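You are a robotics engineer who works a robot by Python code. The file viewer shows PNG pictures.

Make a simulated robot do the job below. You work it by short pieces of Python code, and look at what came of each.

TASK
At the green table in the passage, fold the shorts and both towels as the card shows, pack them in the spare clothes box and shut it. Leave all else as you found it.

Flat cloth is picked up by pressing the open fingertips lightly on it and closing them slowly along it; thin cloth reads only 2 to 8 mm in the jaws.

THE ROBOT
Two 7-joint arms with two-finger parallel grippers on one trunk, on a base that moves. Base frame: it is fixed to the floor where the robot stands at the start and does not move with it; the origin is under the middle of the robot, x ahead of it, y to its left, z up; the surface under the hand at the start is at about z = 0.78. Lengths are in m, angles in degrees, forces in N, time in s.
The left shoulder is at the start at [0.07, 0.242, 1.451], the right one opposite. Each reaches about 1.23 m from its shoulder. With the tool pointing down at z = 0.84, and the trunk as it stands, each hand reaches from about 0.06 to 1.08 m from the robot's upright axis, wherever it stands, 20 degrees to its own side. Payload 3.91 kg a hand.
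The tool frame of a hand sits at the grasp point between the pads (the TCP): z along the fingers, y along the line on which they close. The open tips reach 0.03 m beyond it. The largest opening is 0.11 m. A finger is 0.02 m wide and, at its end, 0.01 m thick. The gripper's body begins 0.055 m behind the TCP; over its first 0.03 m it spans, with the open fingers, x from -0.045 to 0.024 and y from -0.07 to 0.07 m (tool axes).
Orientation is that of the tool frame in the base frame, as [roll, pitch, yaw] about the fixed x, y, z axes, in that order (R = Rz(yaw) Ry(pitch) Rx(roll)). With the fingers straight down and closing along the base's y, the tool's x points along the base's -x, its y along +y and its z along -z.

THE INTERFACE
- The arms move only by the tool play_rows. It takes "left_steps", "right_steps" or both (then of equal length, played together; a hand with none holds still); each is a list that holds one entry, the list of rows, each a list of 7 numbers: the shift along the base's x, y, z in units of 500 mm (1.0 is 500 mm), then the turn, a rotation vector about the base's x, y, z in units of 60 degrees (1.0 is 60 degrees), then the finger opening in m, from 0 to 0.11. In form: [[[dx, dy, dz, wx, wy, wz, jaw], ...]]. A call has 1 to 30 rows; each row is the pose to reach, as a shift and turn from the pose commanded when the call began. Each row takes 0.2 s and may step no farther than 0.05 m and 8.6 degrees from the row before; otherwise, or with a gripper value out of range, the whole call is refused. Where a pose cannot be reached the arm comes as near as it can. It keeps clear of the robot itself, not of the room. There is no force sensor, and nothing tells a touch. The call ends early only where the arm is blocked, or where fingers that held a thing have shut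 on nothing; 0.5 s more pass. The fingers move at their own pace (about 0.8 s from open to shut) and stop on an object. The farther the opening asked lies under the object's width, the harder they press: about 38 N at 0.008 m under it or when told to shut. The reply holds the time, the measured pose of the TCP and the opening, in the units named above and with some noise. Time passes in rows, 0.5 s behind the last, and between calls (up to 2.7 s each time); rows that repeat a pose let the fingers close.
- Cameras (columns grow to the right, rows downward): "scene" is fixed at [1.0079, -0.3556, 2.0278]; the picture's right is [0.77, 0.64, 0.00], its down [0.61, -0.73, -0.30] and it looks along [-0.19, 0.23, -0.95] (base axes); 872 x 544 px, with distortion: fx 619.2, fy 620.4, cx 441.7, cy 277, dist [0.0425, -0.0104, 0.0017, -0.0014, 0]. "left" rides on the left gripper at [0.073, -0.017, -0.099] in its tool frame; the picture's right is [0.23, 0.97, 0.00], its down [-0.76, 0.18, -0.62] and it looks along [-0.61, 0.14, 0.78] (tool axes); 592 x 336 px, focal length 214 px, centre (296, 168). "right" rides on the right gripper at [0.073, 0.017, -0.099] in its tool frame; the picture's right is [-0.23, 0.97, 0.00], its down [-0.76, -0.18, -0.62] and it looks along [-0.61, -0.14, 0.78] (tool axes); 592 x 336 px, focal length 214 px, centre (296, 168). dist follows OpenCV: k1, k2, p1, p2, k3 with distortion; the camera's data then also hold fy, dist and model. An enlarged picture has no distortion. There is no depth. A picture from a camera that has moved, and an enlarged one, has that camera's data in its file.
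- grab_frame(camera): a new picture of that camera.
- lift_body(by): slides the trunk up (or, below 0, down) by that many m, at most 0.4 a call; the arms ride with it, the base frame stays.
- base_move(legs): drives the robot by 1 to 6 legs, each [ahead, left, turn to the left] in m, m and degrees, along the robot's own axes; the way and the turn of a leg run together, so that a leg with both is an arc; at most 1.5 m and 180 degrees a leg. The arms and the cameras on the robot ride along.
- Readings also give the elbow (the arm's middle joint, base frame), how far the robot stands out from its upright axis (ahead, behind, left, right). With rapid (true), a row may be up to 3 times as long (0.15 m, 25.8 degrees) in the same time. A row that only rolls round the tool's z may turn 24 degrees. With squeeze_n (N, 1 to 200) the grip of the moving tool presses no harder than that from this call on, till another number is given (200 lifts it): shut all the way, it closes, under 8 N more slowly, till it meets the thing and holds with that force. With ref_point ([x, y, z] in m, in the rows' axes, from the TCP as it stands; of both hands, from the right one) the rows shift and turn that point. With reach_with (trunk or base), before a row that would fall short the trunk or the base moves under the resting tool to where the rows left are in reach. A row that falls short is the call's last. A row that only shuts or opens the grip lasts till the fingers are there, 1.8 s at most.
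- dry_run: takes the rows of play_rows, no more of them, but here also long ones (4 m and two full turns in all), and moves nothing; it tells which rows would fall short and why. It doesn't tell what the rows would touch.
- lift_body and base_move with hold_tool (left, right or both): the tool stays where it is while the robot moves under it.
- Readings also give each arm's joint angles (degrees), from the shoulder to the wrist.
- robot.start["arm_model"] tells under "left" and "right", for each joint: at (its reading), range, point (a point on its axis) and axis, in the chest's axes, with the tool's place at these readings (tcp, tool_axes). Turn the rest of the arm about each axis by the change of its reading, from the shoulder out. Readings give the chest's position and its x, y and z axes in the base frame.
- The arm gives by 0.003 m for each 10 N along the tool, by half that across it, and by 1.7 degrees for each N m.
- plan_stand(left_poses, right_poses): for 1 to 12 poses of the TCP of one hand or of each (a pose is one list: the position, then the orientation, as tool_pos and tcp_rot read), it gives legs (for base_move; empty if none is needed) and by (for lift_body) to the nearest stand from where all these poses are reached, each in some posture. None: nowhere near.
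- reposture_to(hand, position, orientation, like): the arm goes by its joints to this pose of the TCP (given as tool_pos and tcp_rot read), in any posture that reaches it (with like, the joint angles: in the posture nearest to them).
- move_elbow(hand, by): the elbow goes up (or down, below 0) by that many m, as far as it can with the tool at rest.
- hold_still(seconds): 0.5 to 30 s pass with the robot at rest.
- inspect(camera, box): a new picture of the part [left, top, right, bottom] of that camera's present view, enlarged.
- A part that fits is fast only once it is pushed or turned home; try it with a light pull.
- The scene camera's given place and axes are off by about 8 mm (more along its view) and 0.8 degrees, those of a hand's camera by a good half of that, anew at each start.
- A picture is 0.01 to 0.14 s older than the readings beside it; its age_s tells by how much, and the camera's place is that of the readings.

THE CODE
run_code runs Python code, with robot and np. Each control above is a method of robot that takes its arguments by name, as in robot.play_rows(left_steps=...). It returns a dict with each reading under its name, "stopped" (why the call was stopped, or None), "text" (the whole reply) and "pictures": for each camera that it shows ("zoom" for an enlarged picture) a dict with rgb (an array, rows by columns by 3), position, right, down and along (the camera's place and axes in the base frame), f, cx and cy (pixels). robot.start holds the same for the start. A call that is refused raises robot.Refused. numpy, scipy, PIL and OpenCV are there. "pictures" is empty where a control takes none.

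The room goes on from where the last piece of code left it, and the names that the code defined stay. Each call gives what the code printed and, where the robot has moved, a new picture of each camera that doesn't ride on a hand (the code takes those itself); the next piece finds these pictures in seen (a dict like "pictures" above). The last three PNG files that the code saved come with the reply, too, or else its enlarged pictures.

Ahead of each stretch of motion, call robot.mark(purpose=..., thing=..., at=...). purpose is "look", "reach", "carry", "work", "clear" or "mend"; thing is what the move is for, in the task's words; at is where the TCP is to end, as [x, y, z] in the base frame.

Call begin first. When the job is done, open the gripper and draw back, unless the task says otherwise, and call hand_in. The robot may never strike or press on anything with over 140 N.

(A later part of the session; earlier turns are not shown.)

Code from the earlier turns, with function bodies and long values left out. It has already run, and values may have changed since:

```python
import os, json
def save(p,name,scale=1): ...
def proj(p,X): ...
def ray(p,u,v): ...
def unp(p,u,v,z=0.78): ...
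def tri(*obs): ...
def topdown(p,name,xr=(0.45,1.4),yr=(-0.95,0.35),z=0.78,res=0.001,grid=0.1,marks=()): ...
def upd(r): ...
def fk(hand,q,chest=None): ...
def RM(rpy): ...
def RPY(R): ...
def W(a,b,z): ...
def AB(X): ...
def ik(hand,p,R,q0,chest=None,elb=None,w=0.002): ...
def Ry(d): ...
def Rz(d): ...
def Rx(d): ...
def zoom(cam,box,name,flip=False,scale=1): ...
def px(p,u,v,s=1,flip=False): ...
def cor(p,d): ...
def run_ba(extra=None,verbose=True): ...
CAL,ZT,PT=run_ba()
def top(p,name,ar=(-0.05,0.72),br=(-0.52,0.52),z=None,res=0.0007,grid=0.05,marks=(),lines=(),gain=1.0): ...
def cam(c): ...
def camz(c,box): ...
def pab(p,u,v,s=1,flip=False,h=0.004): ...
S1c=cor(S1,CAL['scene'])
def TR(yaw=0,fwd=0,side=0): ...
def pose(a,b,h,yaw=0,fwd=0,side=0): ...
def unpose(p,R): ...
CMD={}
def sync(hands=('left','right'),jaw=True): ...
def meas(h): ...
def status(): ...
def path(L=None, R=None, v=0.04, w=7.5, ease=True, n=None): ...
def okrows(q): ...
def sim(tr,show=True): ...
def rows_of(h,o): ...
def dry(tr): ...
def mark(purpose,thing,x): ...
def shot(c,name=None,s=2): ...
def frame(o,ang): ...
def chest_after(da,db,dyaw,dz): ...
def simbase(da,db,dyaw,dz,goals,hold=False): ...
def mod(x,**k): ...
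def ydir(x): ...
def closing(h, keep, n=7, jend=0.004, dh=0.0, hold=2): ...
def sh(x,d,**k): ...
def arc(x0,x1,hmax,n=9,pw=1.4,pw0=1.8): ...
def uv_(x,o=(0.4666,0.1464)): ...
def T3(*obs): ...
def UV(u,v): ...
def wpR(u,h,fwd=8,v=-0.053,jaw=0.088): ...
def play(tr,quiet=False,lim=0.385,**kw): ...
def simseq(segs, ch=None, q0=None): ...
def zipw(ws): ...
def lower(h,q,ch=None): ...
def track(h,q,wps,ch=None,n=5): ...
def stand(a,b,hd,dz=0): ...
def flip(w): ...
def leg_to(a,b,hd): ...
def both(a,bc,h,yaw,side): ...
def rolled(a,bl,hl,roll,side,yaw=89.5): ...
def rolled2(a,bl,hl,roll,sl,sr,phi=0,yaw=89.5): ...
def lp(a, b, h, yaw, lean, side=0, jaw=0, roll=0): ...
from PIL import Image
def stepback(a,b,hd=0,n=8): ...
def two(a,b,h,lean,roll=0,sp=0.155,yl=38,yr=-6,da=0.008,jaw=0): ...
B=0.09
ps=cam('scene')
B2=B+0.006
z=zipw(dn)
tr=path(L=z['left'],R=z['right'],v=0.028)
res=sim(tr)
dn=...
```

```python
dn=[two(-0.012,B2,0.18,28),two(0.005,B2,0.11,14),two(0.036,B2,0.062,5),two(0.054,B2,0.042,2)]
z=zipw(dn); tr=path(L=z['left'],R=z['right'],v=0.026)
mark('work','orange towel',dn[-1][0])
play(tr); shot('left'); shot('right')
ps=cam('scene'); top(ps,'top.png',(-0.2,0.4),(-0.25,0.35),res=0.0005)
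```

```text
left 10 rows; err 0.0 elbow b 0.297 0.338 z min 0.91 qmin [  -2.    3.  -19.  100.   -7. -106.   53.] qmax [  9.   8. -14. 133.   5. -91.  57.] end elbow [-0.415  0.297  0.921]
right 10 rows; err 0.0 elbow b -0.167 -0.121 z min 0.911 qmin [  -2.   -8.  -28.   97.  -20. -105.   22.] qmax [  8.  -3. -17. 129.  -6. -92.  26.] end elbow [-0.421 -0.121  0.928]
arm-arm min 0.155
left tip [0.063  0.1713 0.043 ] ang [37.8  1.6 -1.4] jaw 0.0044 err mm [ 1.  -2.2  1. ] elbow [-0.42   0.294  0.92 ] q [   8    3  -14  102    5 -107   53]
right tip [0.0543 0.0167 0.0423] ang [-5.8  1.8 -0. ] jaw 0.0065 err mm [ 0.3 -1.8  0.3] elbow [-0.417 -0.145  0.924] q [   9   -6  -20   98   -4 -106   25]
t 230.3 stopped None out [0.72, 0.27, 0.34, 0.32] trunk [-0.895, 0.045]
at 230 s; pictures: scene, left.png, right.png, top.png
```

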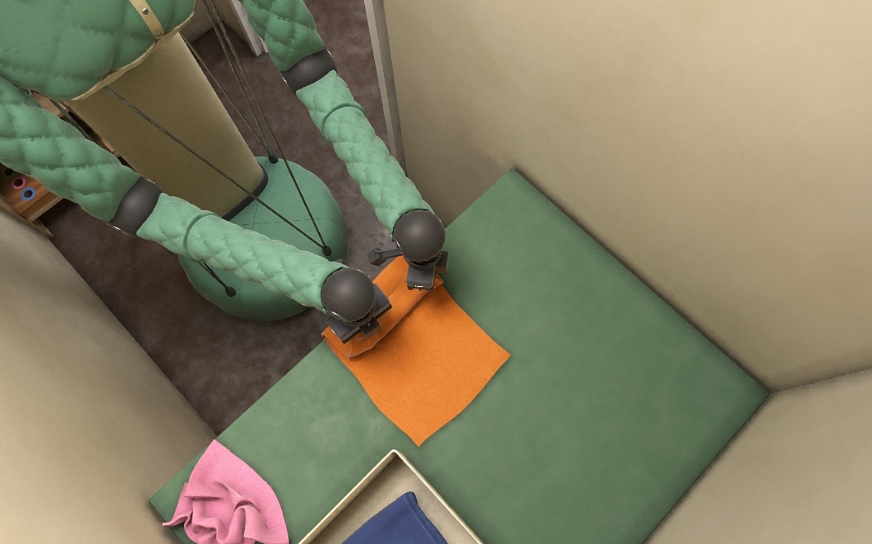

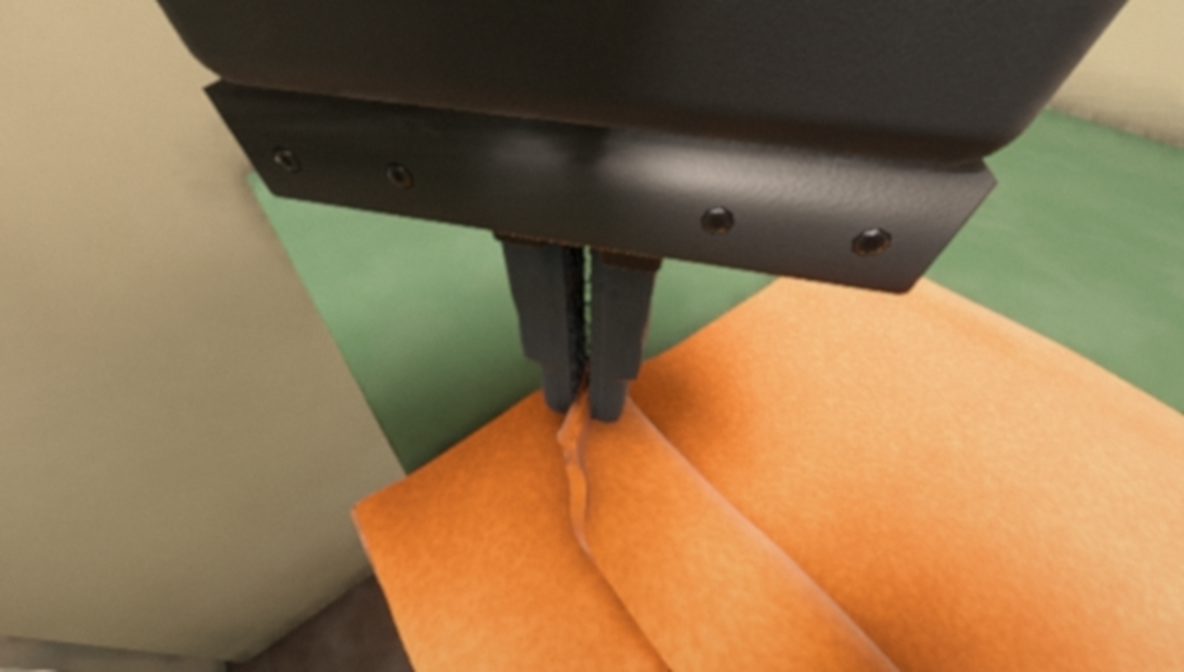

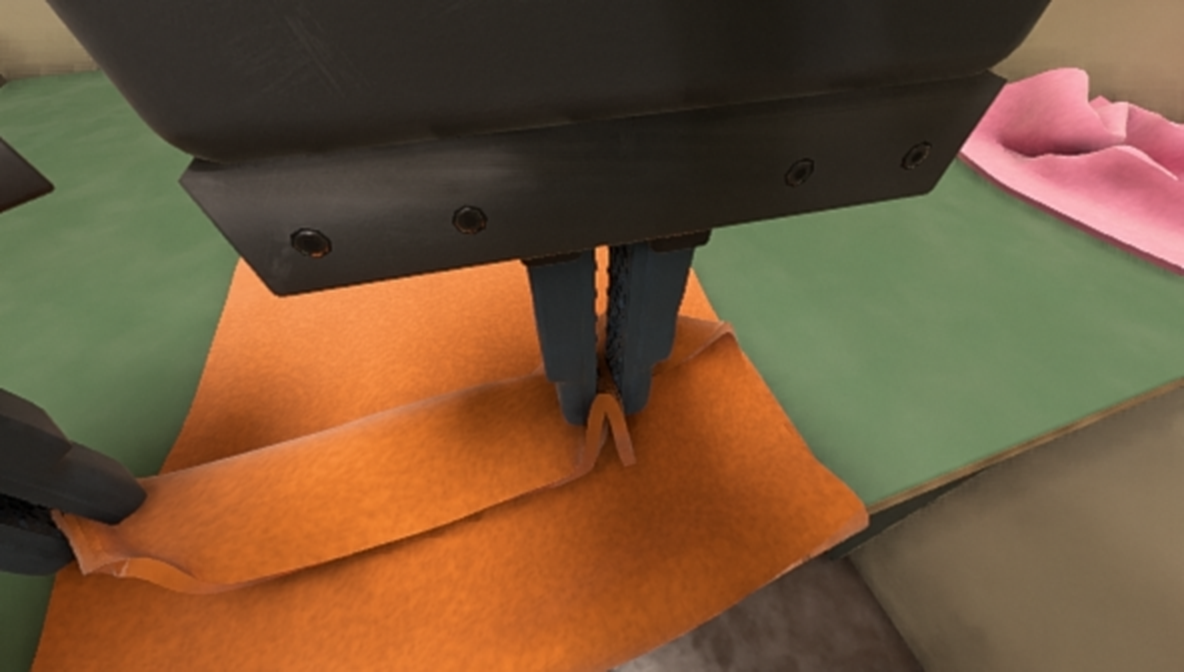

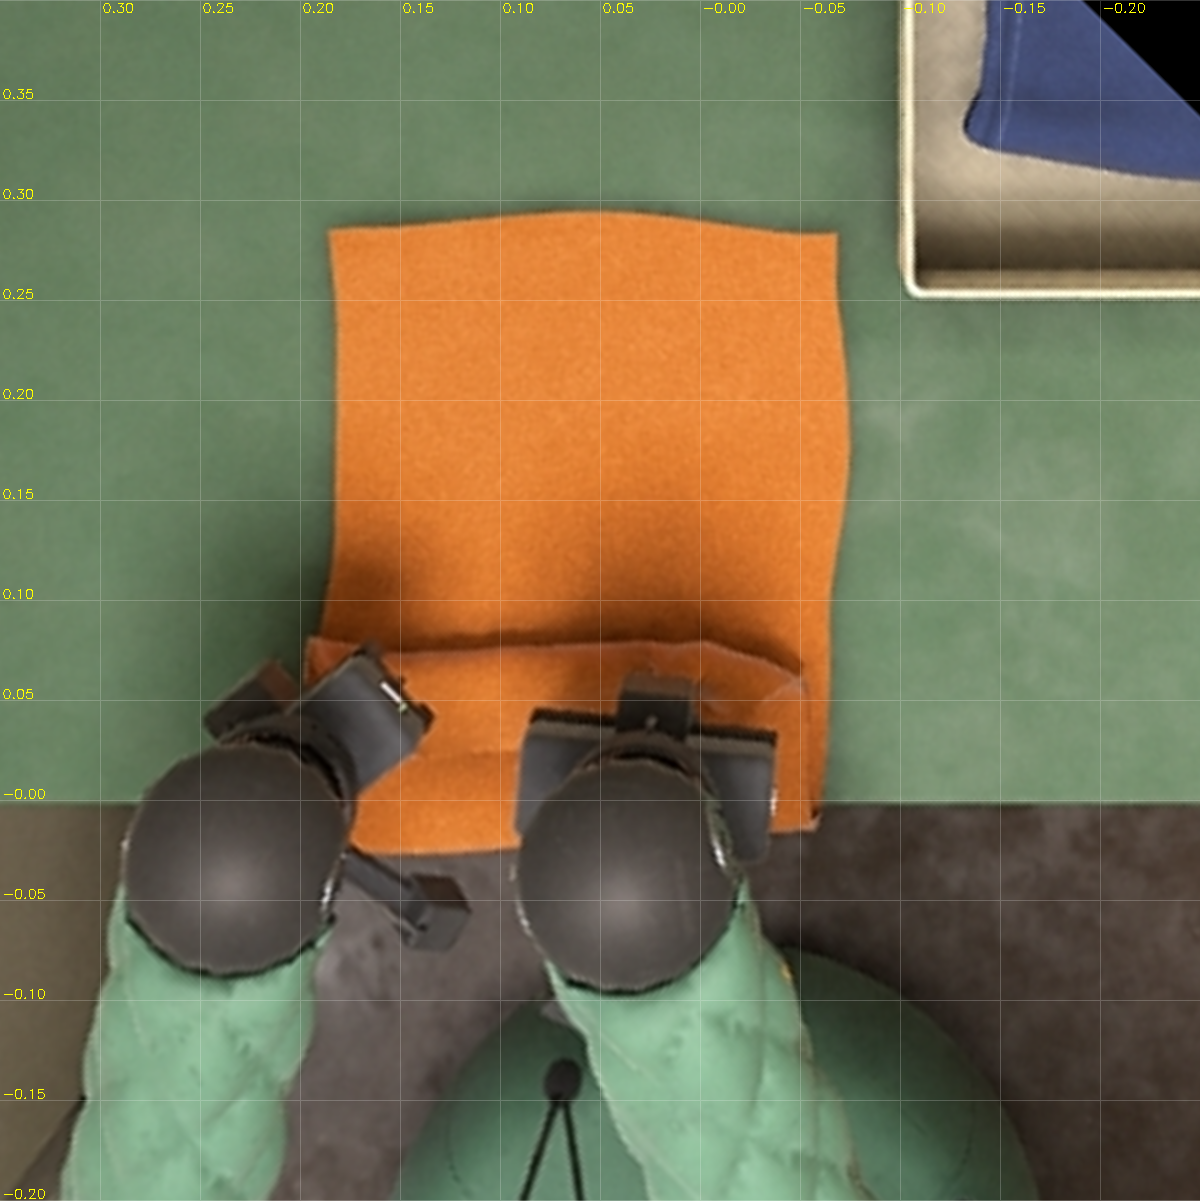

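```python
l=mod(CMD['left'],da=-0.028,db=-0.005,h=0.038); r_=mod(CMD['right'],da=-0.034,db=-0.005,h=0.038)
mark('work','orange towel',l)
play(path(L=[l],R=[r_],v=0.014),quiet=True)
r2=mod(r_,jaw=0.04,dh=0.004); r3=mod(r_,jaw=0.07,h=0.058,db=-0.008)
play(path(R=[r2,r3],v=[0.002,0.01],n=5),quiet=True); status(); shot('left'); shot('right')
ps=cam('scene'); top(ps,'top.png',(-0.2,0.4),(-0.25,0.35),res=0.0005)
```

```text
left tip [0.0342 0.1672 0.0398] ang [37.8  1.6 -1.4] jaw 0.0044 err mm [ 0.2 -1.3  1.8] elbow [-0.446  0.298  0.916] q [   5    4  -15  105    5 -107   54]
right tip [0.0189 0.0042 0.0591] ang [-5.8  1.7 -0. ] jaw 0.0697 err mm [-1.1 -1.3  1.1] elbow [-0.446 -0.155  0.918] q [   5   -5  -20  104   -4 -109   25]
t 233.8 stopped None out [0.69, 0.27, 0.34, 0.32] trunk [-0.895, 0.045]
at 234 s; pictures: scene, left.png, right.png, top.png
```

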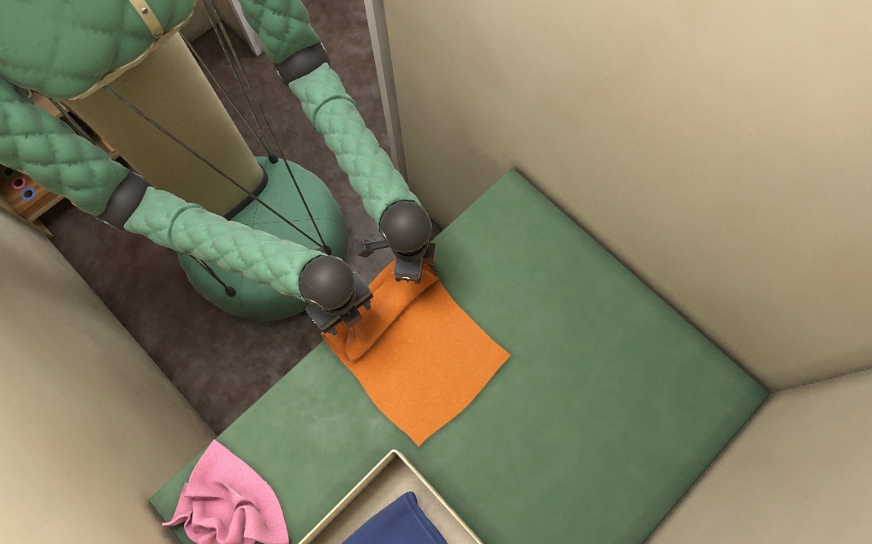

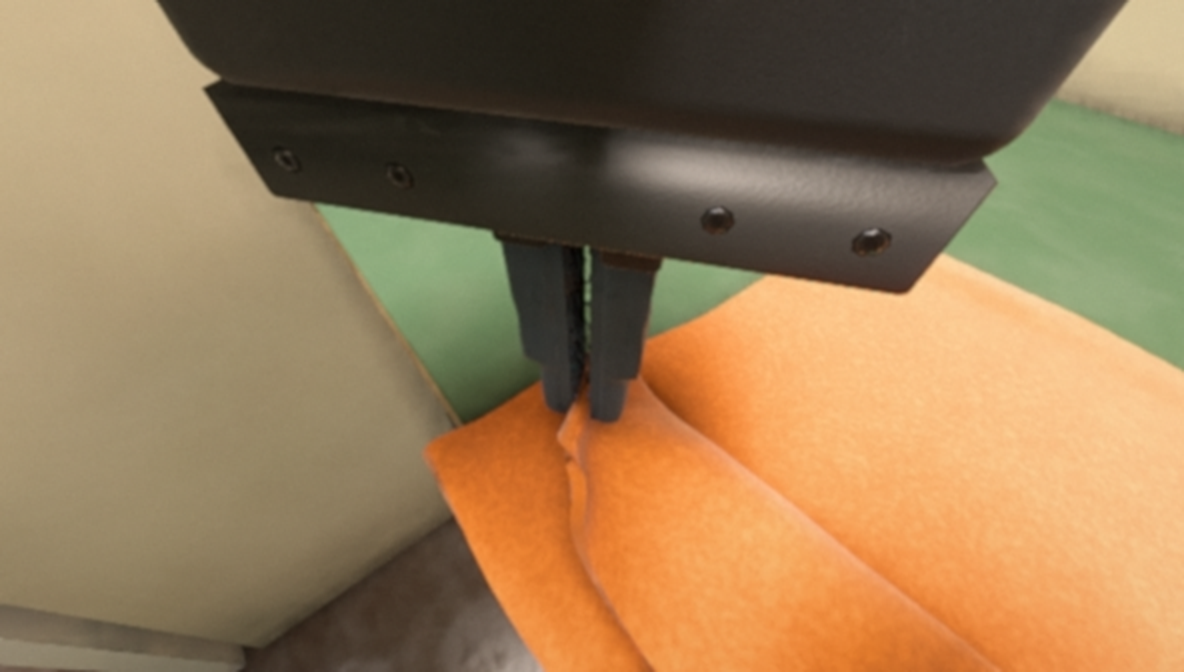

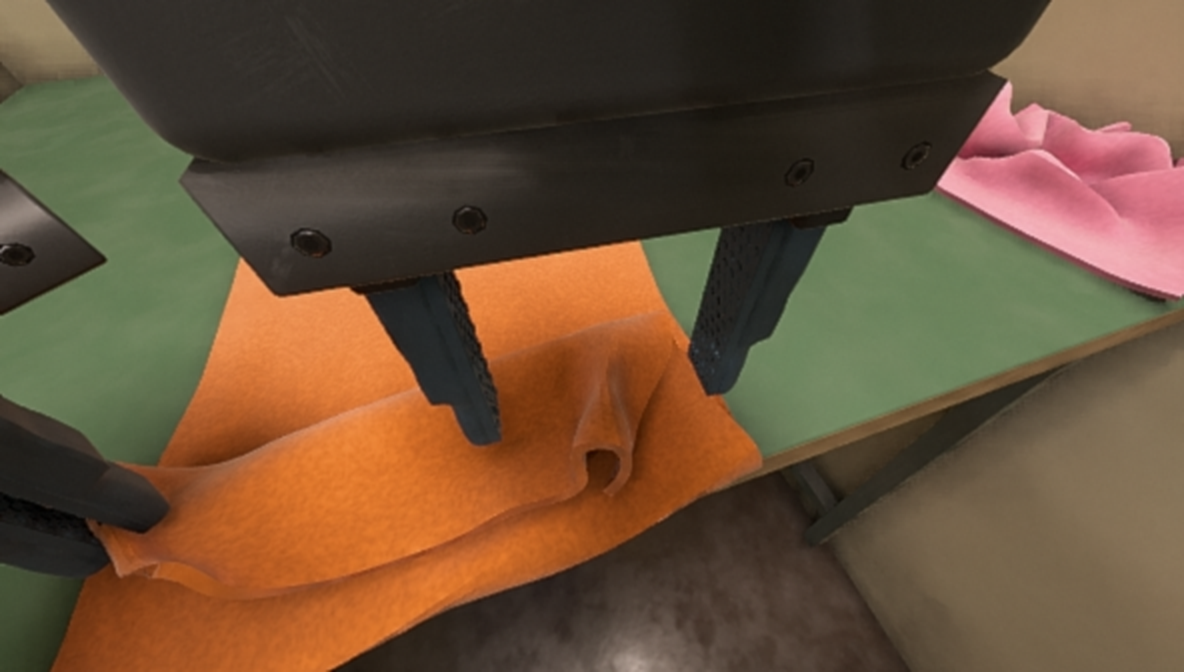

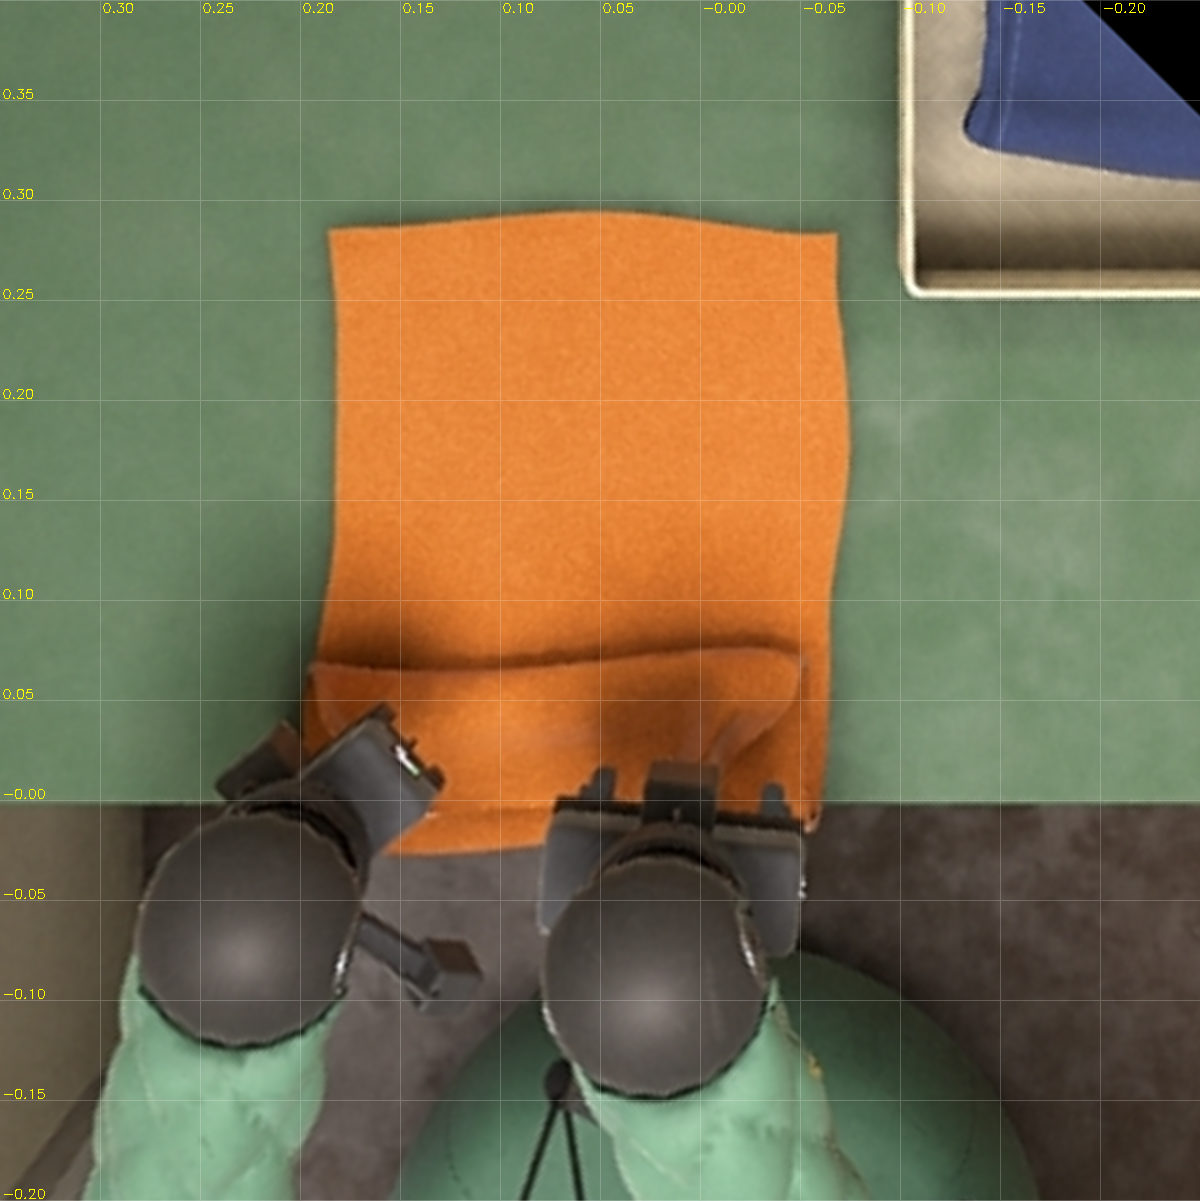

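```python
import glob
for f in sorted(glob.glob('*.png'),key=os.path.getmtime): print(f,Image.open(f).size,end='; ')
print()
for k,v in list(globals().items()):
    if isinstance(v,dict) and 'rgb' in v: print(k,v['rgb'].shape,np.round(AB(v['position']),2),np.round(v['along'],2),round(v['f']))
    elif isinstance(v,(list,dict)) and len(v) and k not in('seen',):
        vals=list(v.values()) if isinstance(v,dict) else v
        if any(isinstance(u,dict) and 'rgb' in u for u in vals): print('coll',k,len(vals))
```

```text
left0.png (1184, 672); right0.png (1184, 672); scene0.png (1744, 1088); td0.png (1300, 950); z1.png (872, 545); z2.png (872, 545); card.png (1184, 672); card2.png (1184, 672); tow.png (1395, 872); r1box.png (1184, 672); r1sh.png (1184, 672); srg.png (1308, 817); r2.png (1184, 672); l2.png (1184, 672); a.png (1184, 672); b.png (1184, 672); c.png (1744, 1090); zs.png (1395, 872); zo.png (1184, 672); zo2.png (1184, 672); td.png (1225, 751); zl.png (592, 336); tr.png (1000, 750); zr.png (1184, 672); r0.png (1184, 672); r1.png (1184, 672); scene.png (1744, 1088); floor.png (1112, 1056); floor0.png (1112, 1056); left.png (1184, 672); right.png (1184, 672); top.png (1200, 1201); 
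coll P 6
S (544, 872, 3) [ 0.37 -0.07  2.03] [-0.19  0.23 -0.95] 619
p (336, 592, 3) [ 0.32 -0.4   0.94] [ 0.41  0.57 -0.71] 214
coll Z 10
S1 (544, 872, 3) [ 0.37 -0.07  2.03] [-0.19  0.23 -0.95] 619
S1c (544, 872, 3) [ 0.36 -0.06  2.02] [-0.21  0.22 -0.95] 619
C (545, 872, 3) [ 0.36 -0.06  2.02] [-0.21  0.22 -0.95] 1099
Sc (544, 872, 3) [ 0.36 -0.06  2.02] [-0.21  0.22 -0.95] 619
Pl (336, 592, 3) [-0.01 -0.16  0.95] [ 0.43  0.46 -0.78] 214
Pr (336, 592, 3) [-0.02 -0.22  0.95] [ 0.36 -0.51 -0.78] 214
Zl (336, 592, 3) [ 0.46 -0.24  1.11] [ 0.38  0.54 -0.75] 400
Zr (336, 592, 3) [ 0.33 -0.26  1.02] [ 0.77 -0.27 -0.59] 655
Zs (545, 872, 3) [ 0.36 -0.06  2.02] [-0.21  0.22 -0.95] 1597
pr (336, 592, 3) [-0.02 -0.21  0.93] [ 0.35 -0.51 -0.78] 214
Zo (336, 592, 3) [ 0.28 -0.4   1.05] [ 0.4   0.58 -0.71] 327
Zo2 (336, 592, 3) [ 0.32 -0.24  1.07] [ 0.12  0.57 -0.82] 300
Pr_t (336, 592, 3) [ 0.28 -0.4   1.05] [ 0.4   0.58 -0.71] 214
Pl_t (336, 592, 3) [ 0.32 -0.24  1.07] [ 0.12  0.57 -0.82] 214
Pr_a (336, 592, 3) [ 0.39 -0.26  0.9 ] [ 0.76 -0.27 -0.59] 214
Ct (545, 872, 3) [ 0.36 -0.06  2.02] [-0.21  0.22 -0.95] 1671
ps (544, 872, 3) [ 0.36 -0.06  2.02] [-0.21  0.22 -0.95] 619
zr (336, 592, 3) [-0.02 -0.21  0.93] [ 0.35 -0.51 -0.78] 554
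zl (336, 592, 3) [-0.02 -0.15  0.91] [ 0.43  0.45 -0.78] 720
at 234 s; pictures: none, as the robot has not moved
```

View card.png

```text
The path card.png is not an absolute path, it should start with `/`. Maybe you meant /card.png?
```

```python
Image.open('card.png').save('cardA.png'); Image.open('card2.png').save('cardB.png')
```

```text
at 234 s; pictures: cardA.png, cardB.png
```

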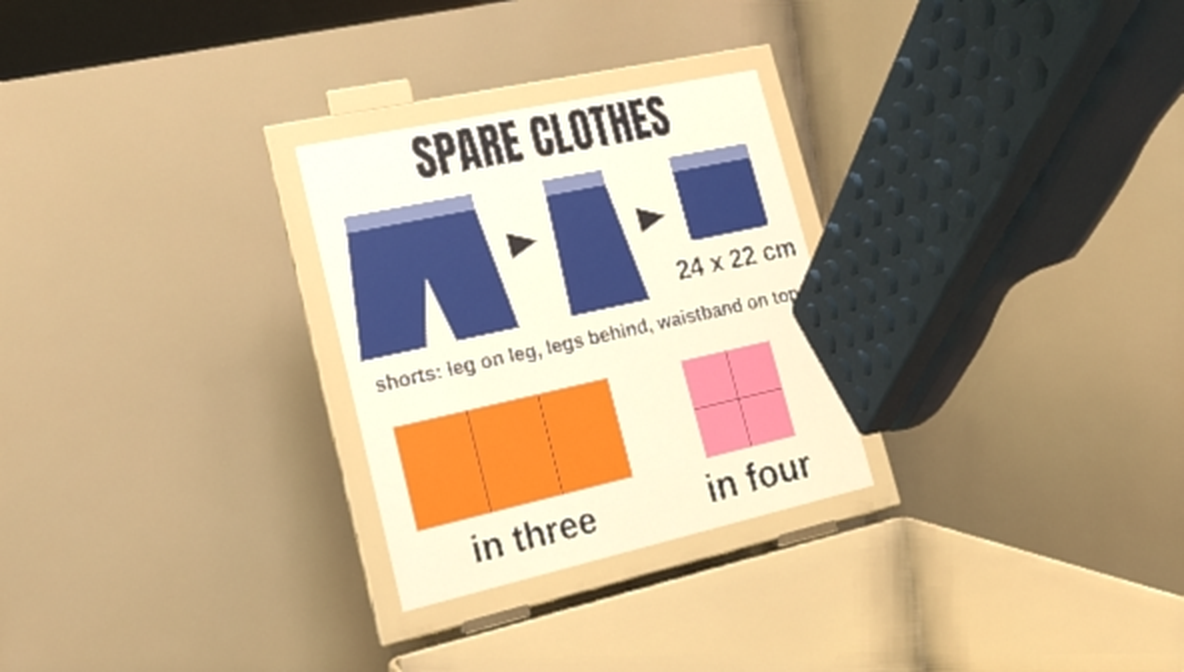

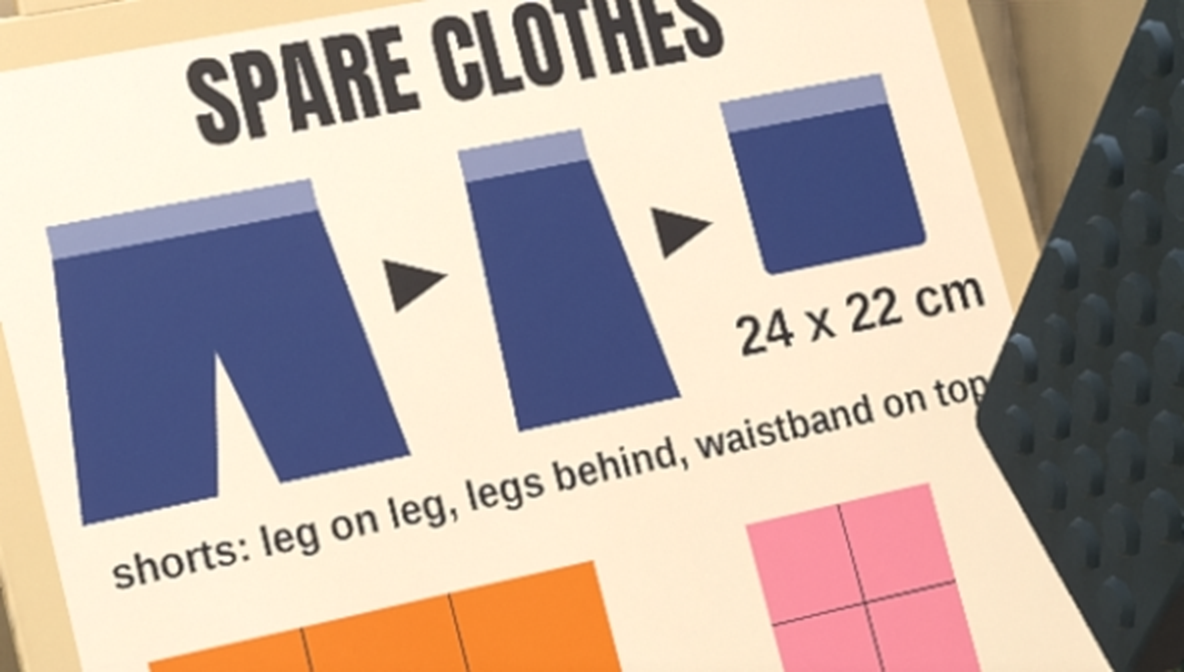

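```python
pr=cam('right'); pl=cam('left')
for h in (0.015,0.025,0.035):
    print(h,[np.round(pab(pr,u,v,2,True,h),4)[:2] for u,v in ((603,445),(610,370),(612,492),(585,485),(762,462))])
zs=camz('scene',[290,240,460,390]); top(zs,'top.png',(-0.06,0.12),(-0.09,0.22),ZT+0.02,res=0.00025,grid=0.01,gain=1.3)
zr=cor(zoom('right',[200,50,380,200],'zr.png',True,2),CAL['right'])
```

```text
0.015 [array([0.0193, 0.0029]), array([ 0.0546, -0.0136]), array([-0.0006,  0.0064]), array([0.0056, 0.0155]), array([-0.0094, -0.056 ])]
0.025 [array([0.0148, 0.0046]), array([ 0.048 , -0.0109]), array([-0.0039,  0.0079]), array([0.0019, 0.0165]), array([-0.0122, -0.0508])]
0.035 [array([0.0103, 0.0063]), array([ 0.0415, -0.0082]), array([-0.0072,  0.0093]), array([-0.0017,  0.0174]), array([-0.015 , -0.0457])]
at 234 s; pictures: top.png, zr.png
```

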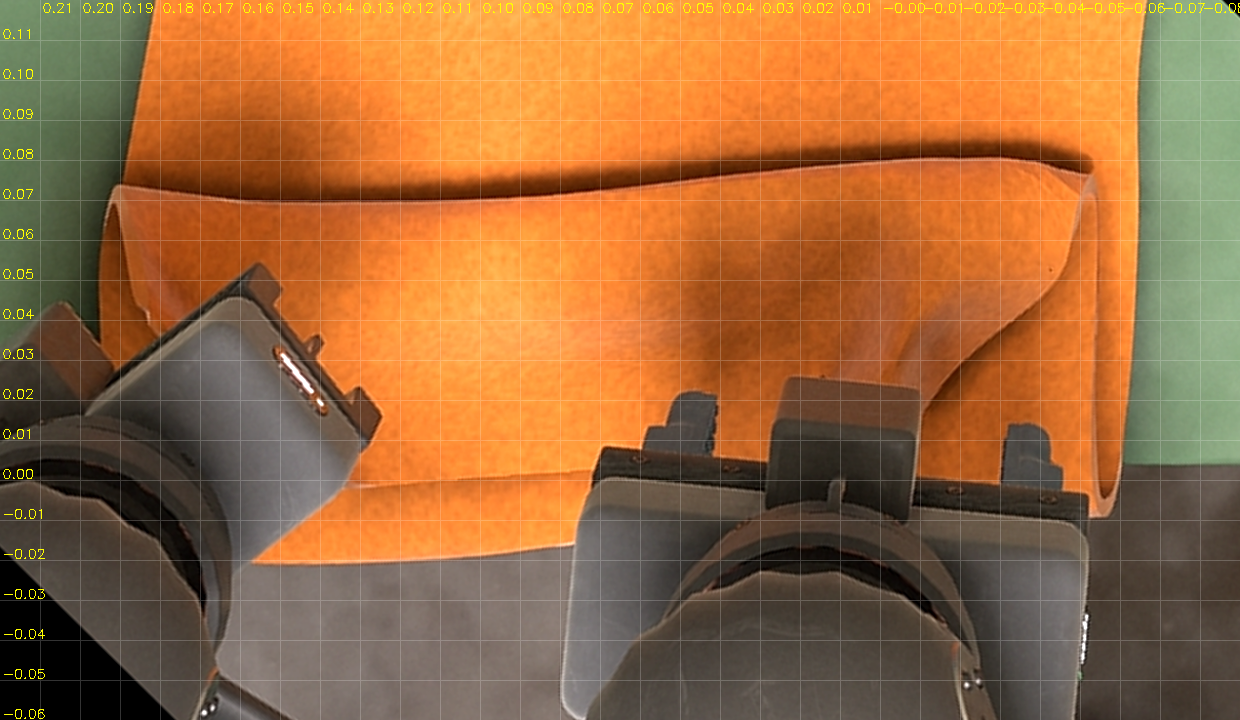

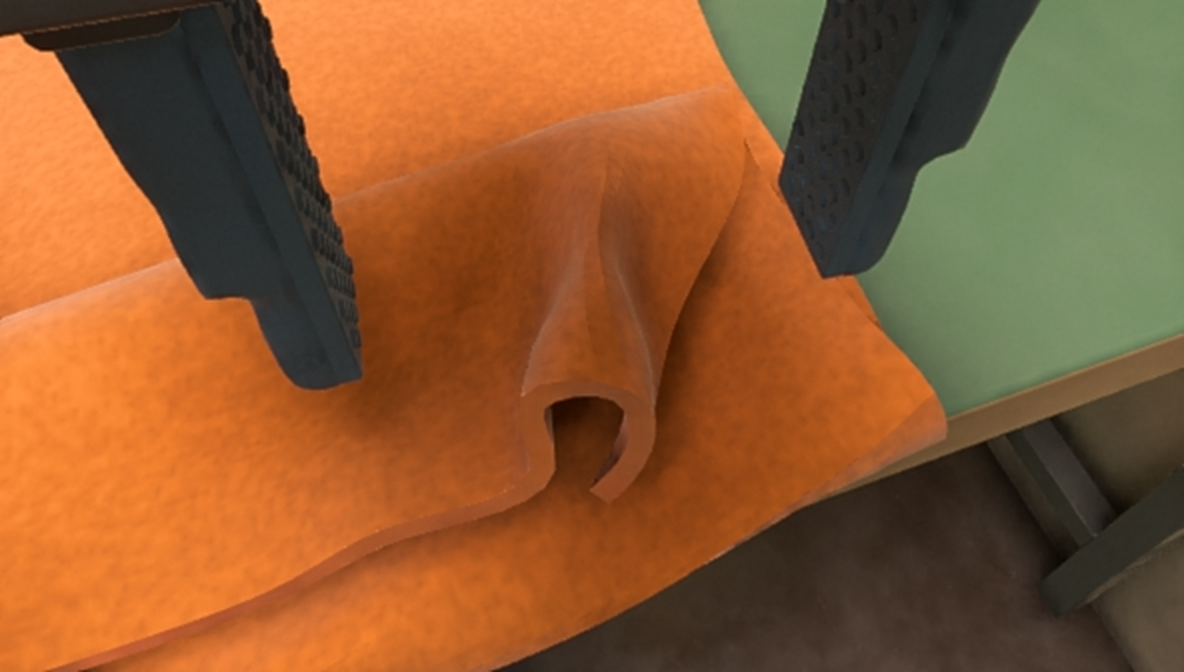

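```python
g=mod(CMD['right'],a=0.017,b=0.0095,h=0.019,yaw=-10,fwd=4,side=0,jaw=0.042)
mark('mend','orange towel',g)
play(path(R=[mod(g,h=0.035,jaw=0.05),g],v=[0.015,0.01]),quiet=True); shot('right','r0.png')
c=closing('right',0,n=4); c[:,1]+=np.linspace(0.001,0.004,len(c))
play({'right':c},quiet=True); status(); shot('right')
```

```text
left tip [0.0341 0.1672 0.0398] ang [37.8  1.6 -1.4] jaw 0.0044 err mm [ 0.1 -1.3  1.8] elbow [-0.446  0.298  0.916] q [   5    4  -15  105    5 -107   54]
right tip [0.016  0.0116 0.0194] ang [-9.9  3.8 -0.5] jaw 0.0048 err mm [-1.  -1.9  0.4] elbow [-0.465 -0.148  0.916] q [   3   -6  -20  102   -7 -103   28]
t 237.4 stopped None out [0.69, 0.27, 0.34, 0.32] trunk [-0.895, 0.045]
at 237 s; pictures: scene, r0.png, right.png
```

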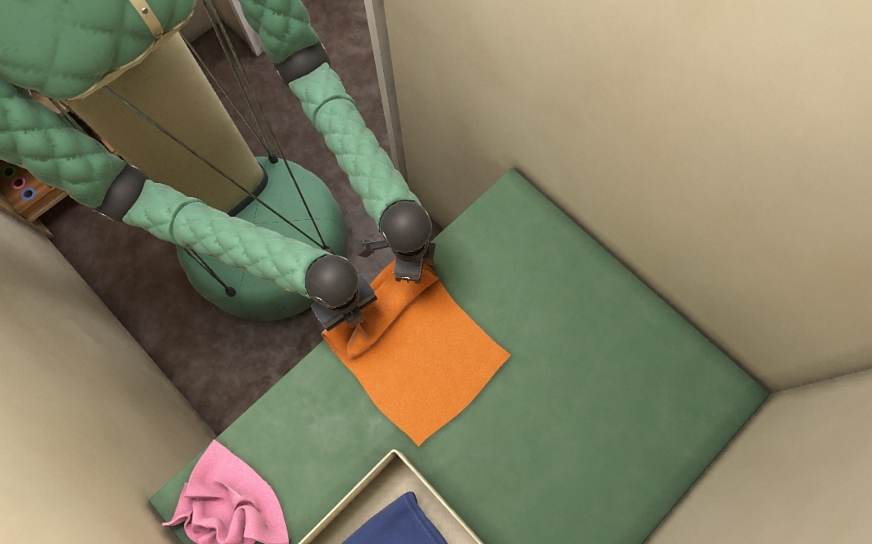

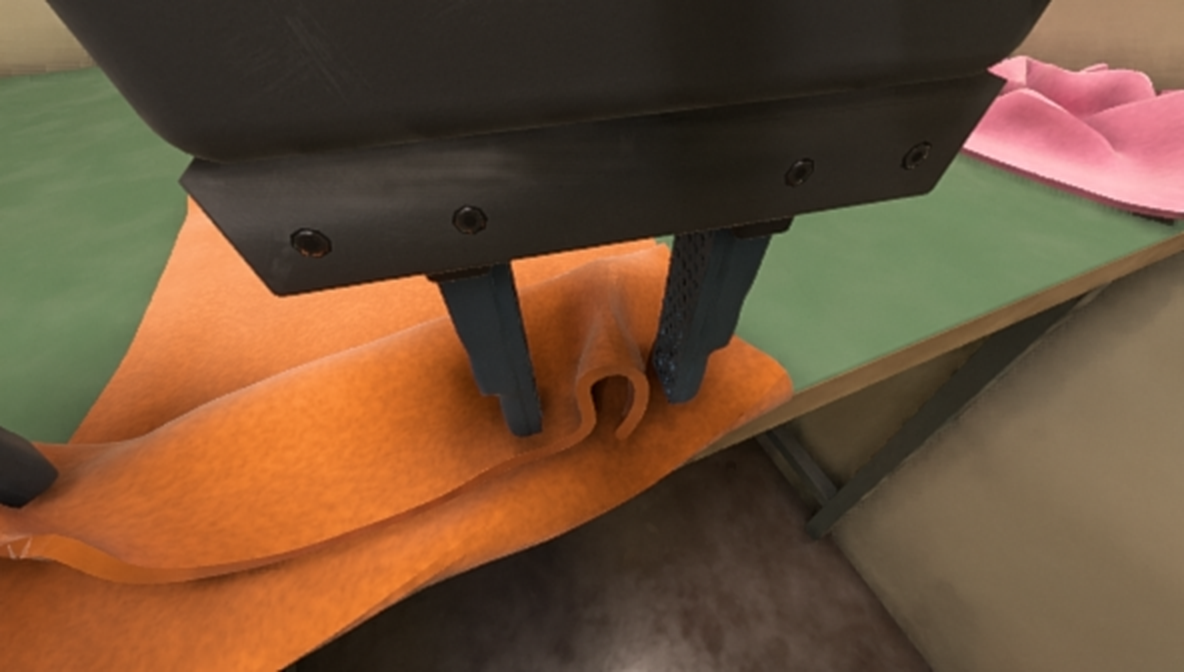

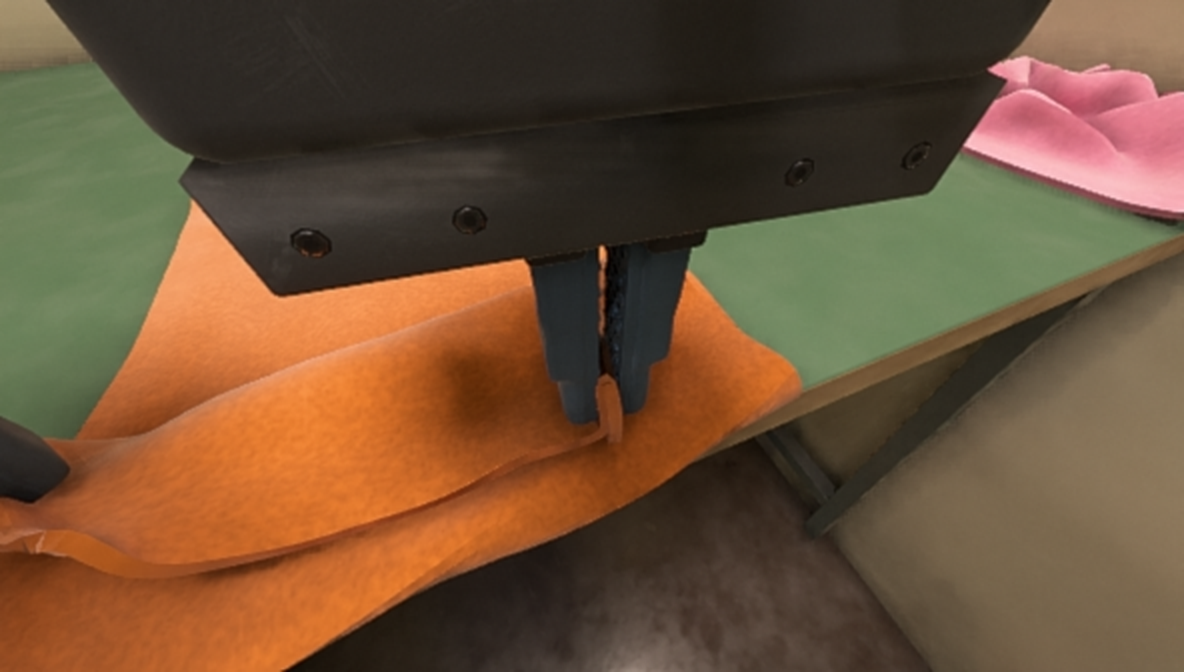

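```python
def two(a,b,h,lean,roll=0,sp=0.155,yl=38,yr=-10,da=0.008,jaw=0): return (lp(a+da,b+sp/2,h,yl,lean,jaw=jaw,roll=roll),lp(a,b-sp/2,h,yr,lean,jaw=jaw,roll=roll))
B=0.09
up=[two(0.02,B,0.08,12,da=0.012),two(0.025,B,0.2,30),two(0.03,B,0.33,44),two(0.03,B,0.415,52)]
z=zipw(up); tr=path(L=z['left'],R=z['right'],v=0.035)
mark('work','orange towel',up[-1][0])
play(tr); shot('left'); shot('right')
ps=cam('scene'); top(ps,'top.png',(-0.2,0.4),(-0.25,0.35),res=0.0005)
```

```text
left 12 rows; err 0.0 elbow b 0.302 0.324 z min 0.911 qmin [   2.    4.  -19.  106.   -9. -105.   54.] qmax [ 11.   6. -15. 140.   4. -97.  56.] end elbow [-0.392  0.316  0.927]
right 12 rows; err 0.0 elbow b -0.165 -0.146 z min 0.913 qmin [   2.   -5.  -30.  103.  -22. -102.   28.] qmax [ 11.  -3. -20. 136.  -6. -97.  30.] end elbow [-0.395 -0.151  0.929]
arm-arm min 0.155
left tip [0.0385 0.1671 0.4166] ang [ 51.8  38.3 -37.8] jaw 0.0043 err mm [ 0.5 -0.4  1.6] elbow [-0.391  0.314  0.929] q [  11    6  -19  141   -9 -101   55]
right tip [0.029  0.0115 0.4153] ang [-15.6  50.5  11.9] jaw 0.0048 err mm [-1.  -1.   0.3] elbow [-0.393 -0.155  0.93 ] q [  12   -4  -31  136  -23 -101   28]
t 240.3 stopped None out [0.65, 0.27, 0.37, 0.31] trunk [-0.895, 0.045]
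at 243 s; pictures: scene, left.png, right.png, top.png
```

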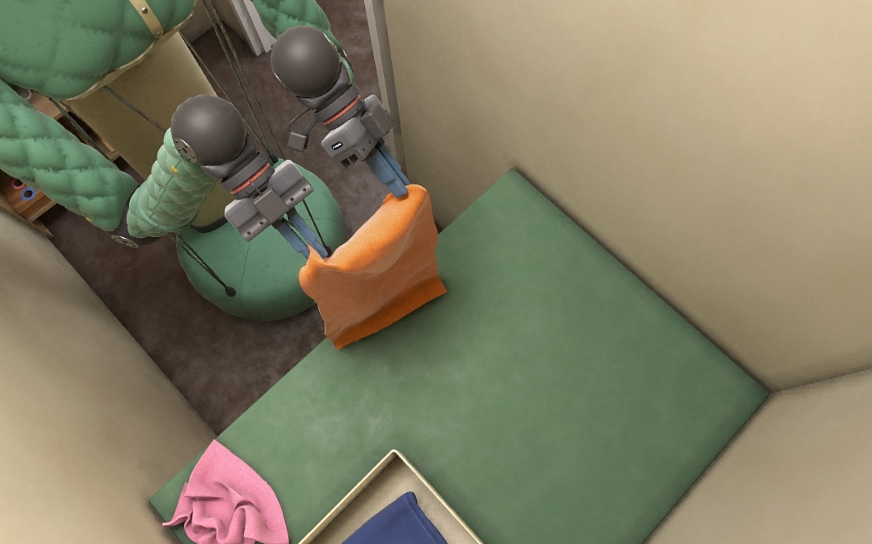

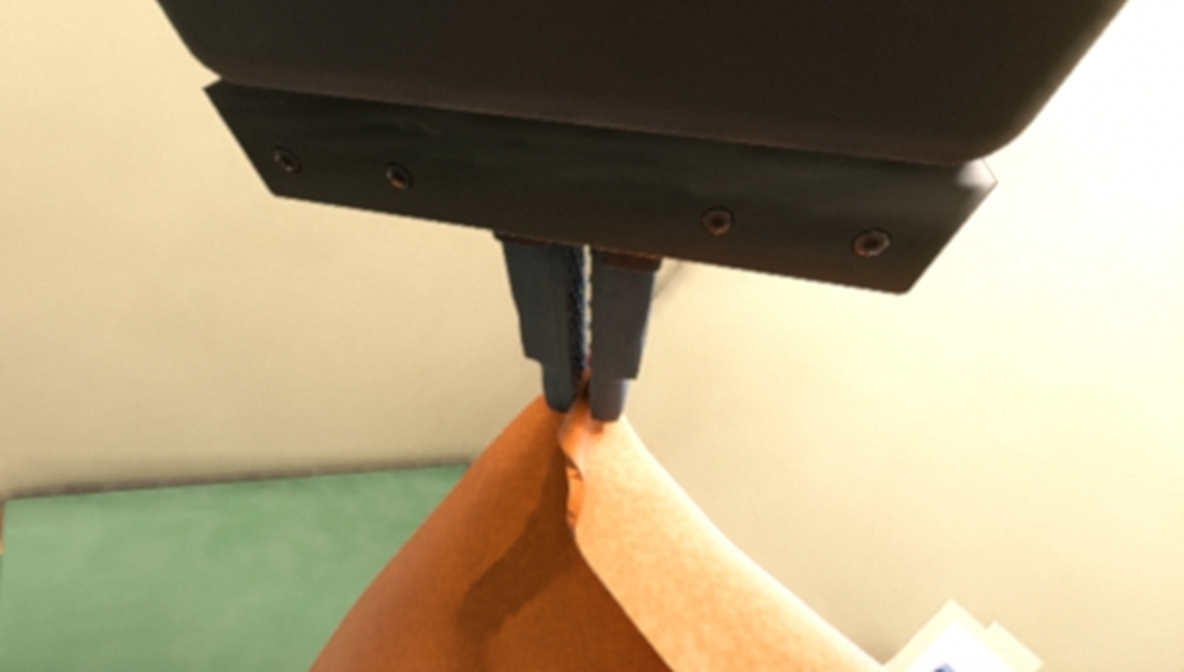

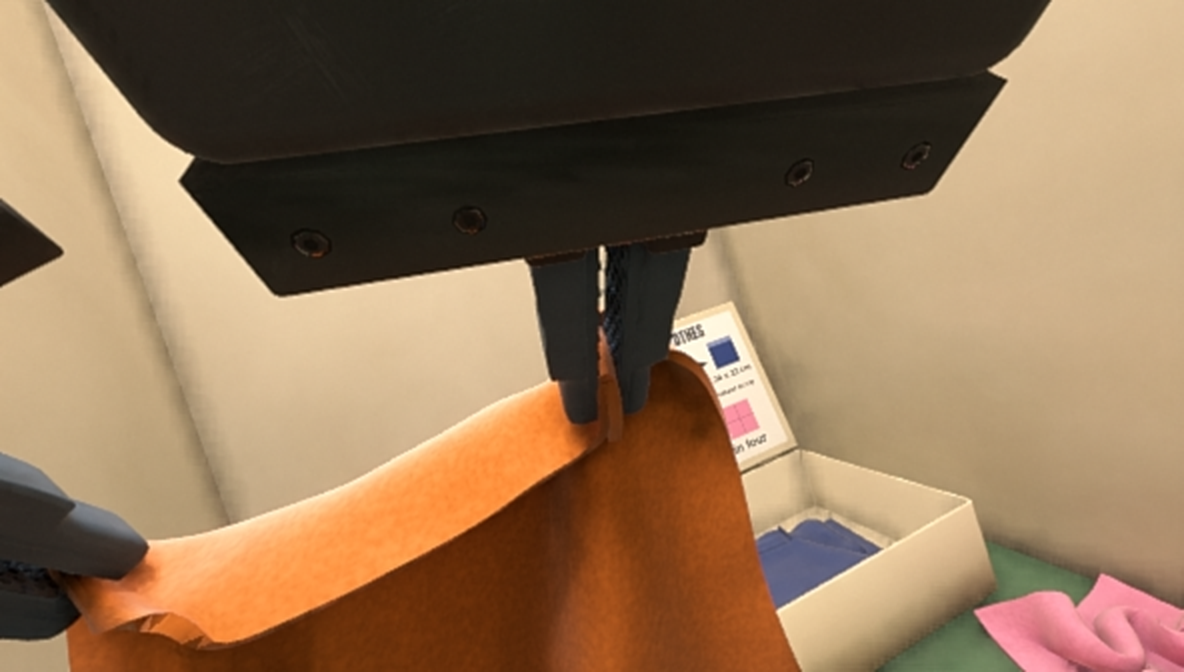

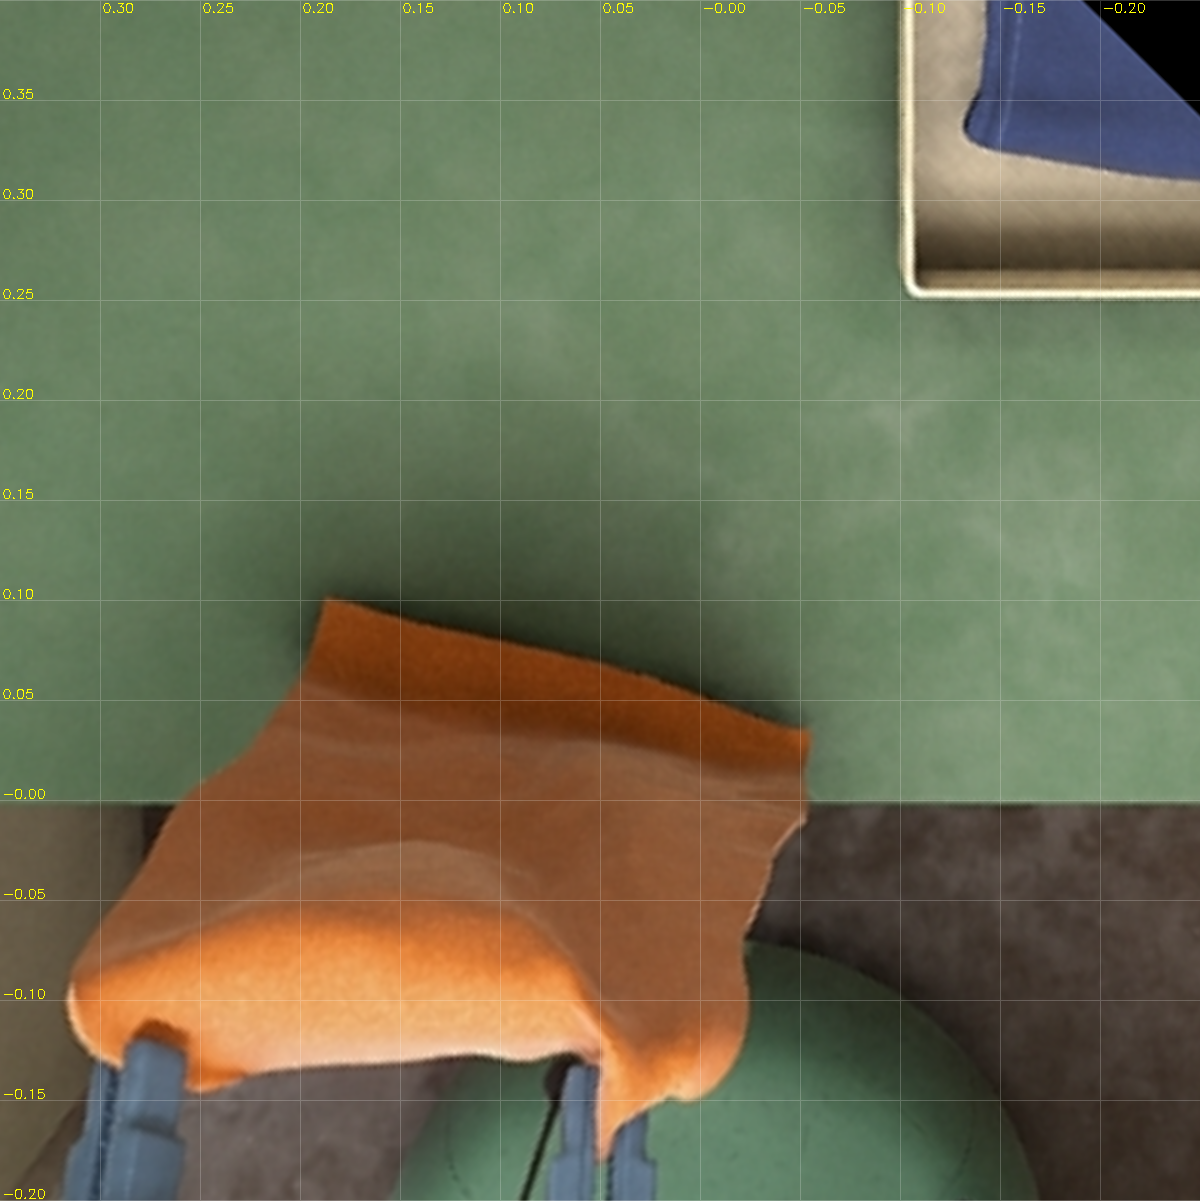

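```python
def two(a,b,h,lean,roll=0,sp=0.167,yl=38,yr=-6,da=0.0,jaw=0): return (lp(a+da,b+sp/2,h,yl,lean,jaw=jaw,roll=roll),lp(a,b-sp/2,h,yr,lean,jaw=jaw,roll=roll))
up=[two(0.06,B,0.465,53,sp=0.162,da=0.004,yr=-8),two(0.125,B,0.475,52)]
z=zipw(up); tr=path(L=z['left'],R=z['right'],v=0.022)
mark('work','orange towel',up[-1][0])
play(tr); shot('left'); shot('right')
ps=cam('scene'); top(ps,'top.png',(-0.2,0.4),(-0.25,0.35),res=0.0005)
```

```text
left 7 rows; err 0.0 elbow b 0.3 0.315 z min 0.931 qmin [  13.    4.  -19.  131.   -8. -104.   52.] qmax [  23.    5.  -16.  140.   -5. -101.   55.] end elbow [-0.285  0.3    0.967]
right 7 rows; err 0.0 elbow b -0.151 -0.141 z min 0.933 qmin [  13.   -6.  -30.  127.  -22. -104.   22.] qmax [  24.   -4.  -24.  136.  -16. -101.   27.] end elbow [-0.284 -0.141  0.974]
arm-arm min 0.157
left tip [0.1257 0.1721 0.4771] ang [ 51.8  38.2 -38.5] jaw 0.0044 err mm [ 0.7 -1.4  2.1] elbow [-0.284  0.297  0.968] q [  23    4  -16  133   -4 -104   52]
right tip [0.1245 0.0069 0.4754] ang [-9.6 51.3  7.7] jaw 0.0049 err mm [-0.5  0.4  0.4] elbow [-0.285 -0.137  0.973] q [  24   -6  -25  128  -17 -103   22]
t 244.5 stopped None out [0.74, 0.27, 0.34, 0.32] trunk [-0.895, 0.045]
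at 248 s; pictures: scene, left.png, right.png, top.png
```

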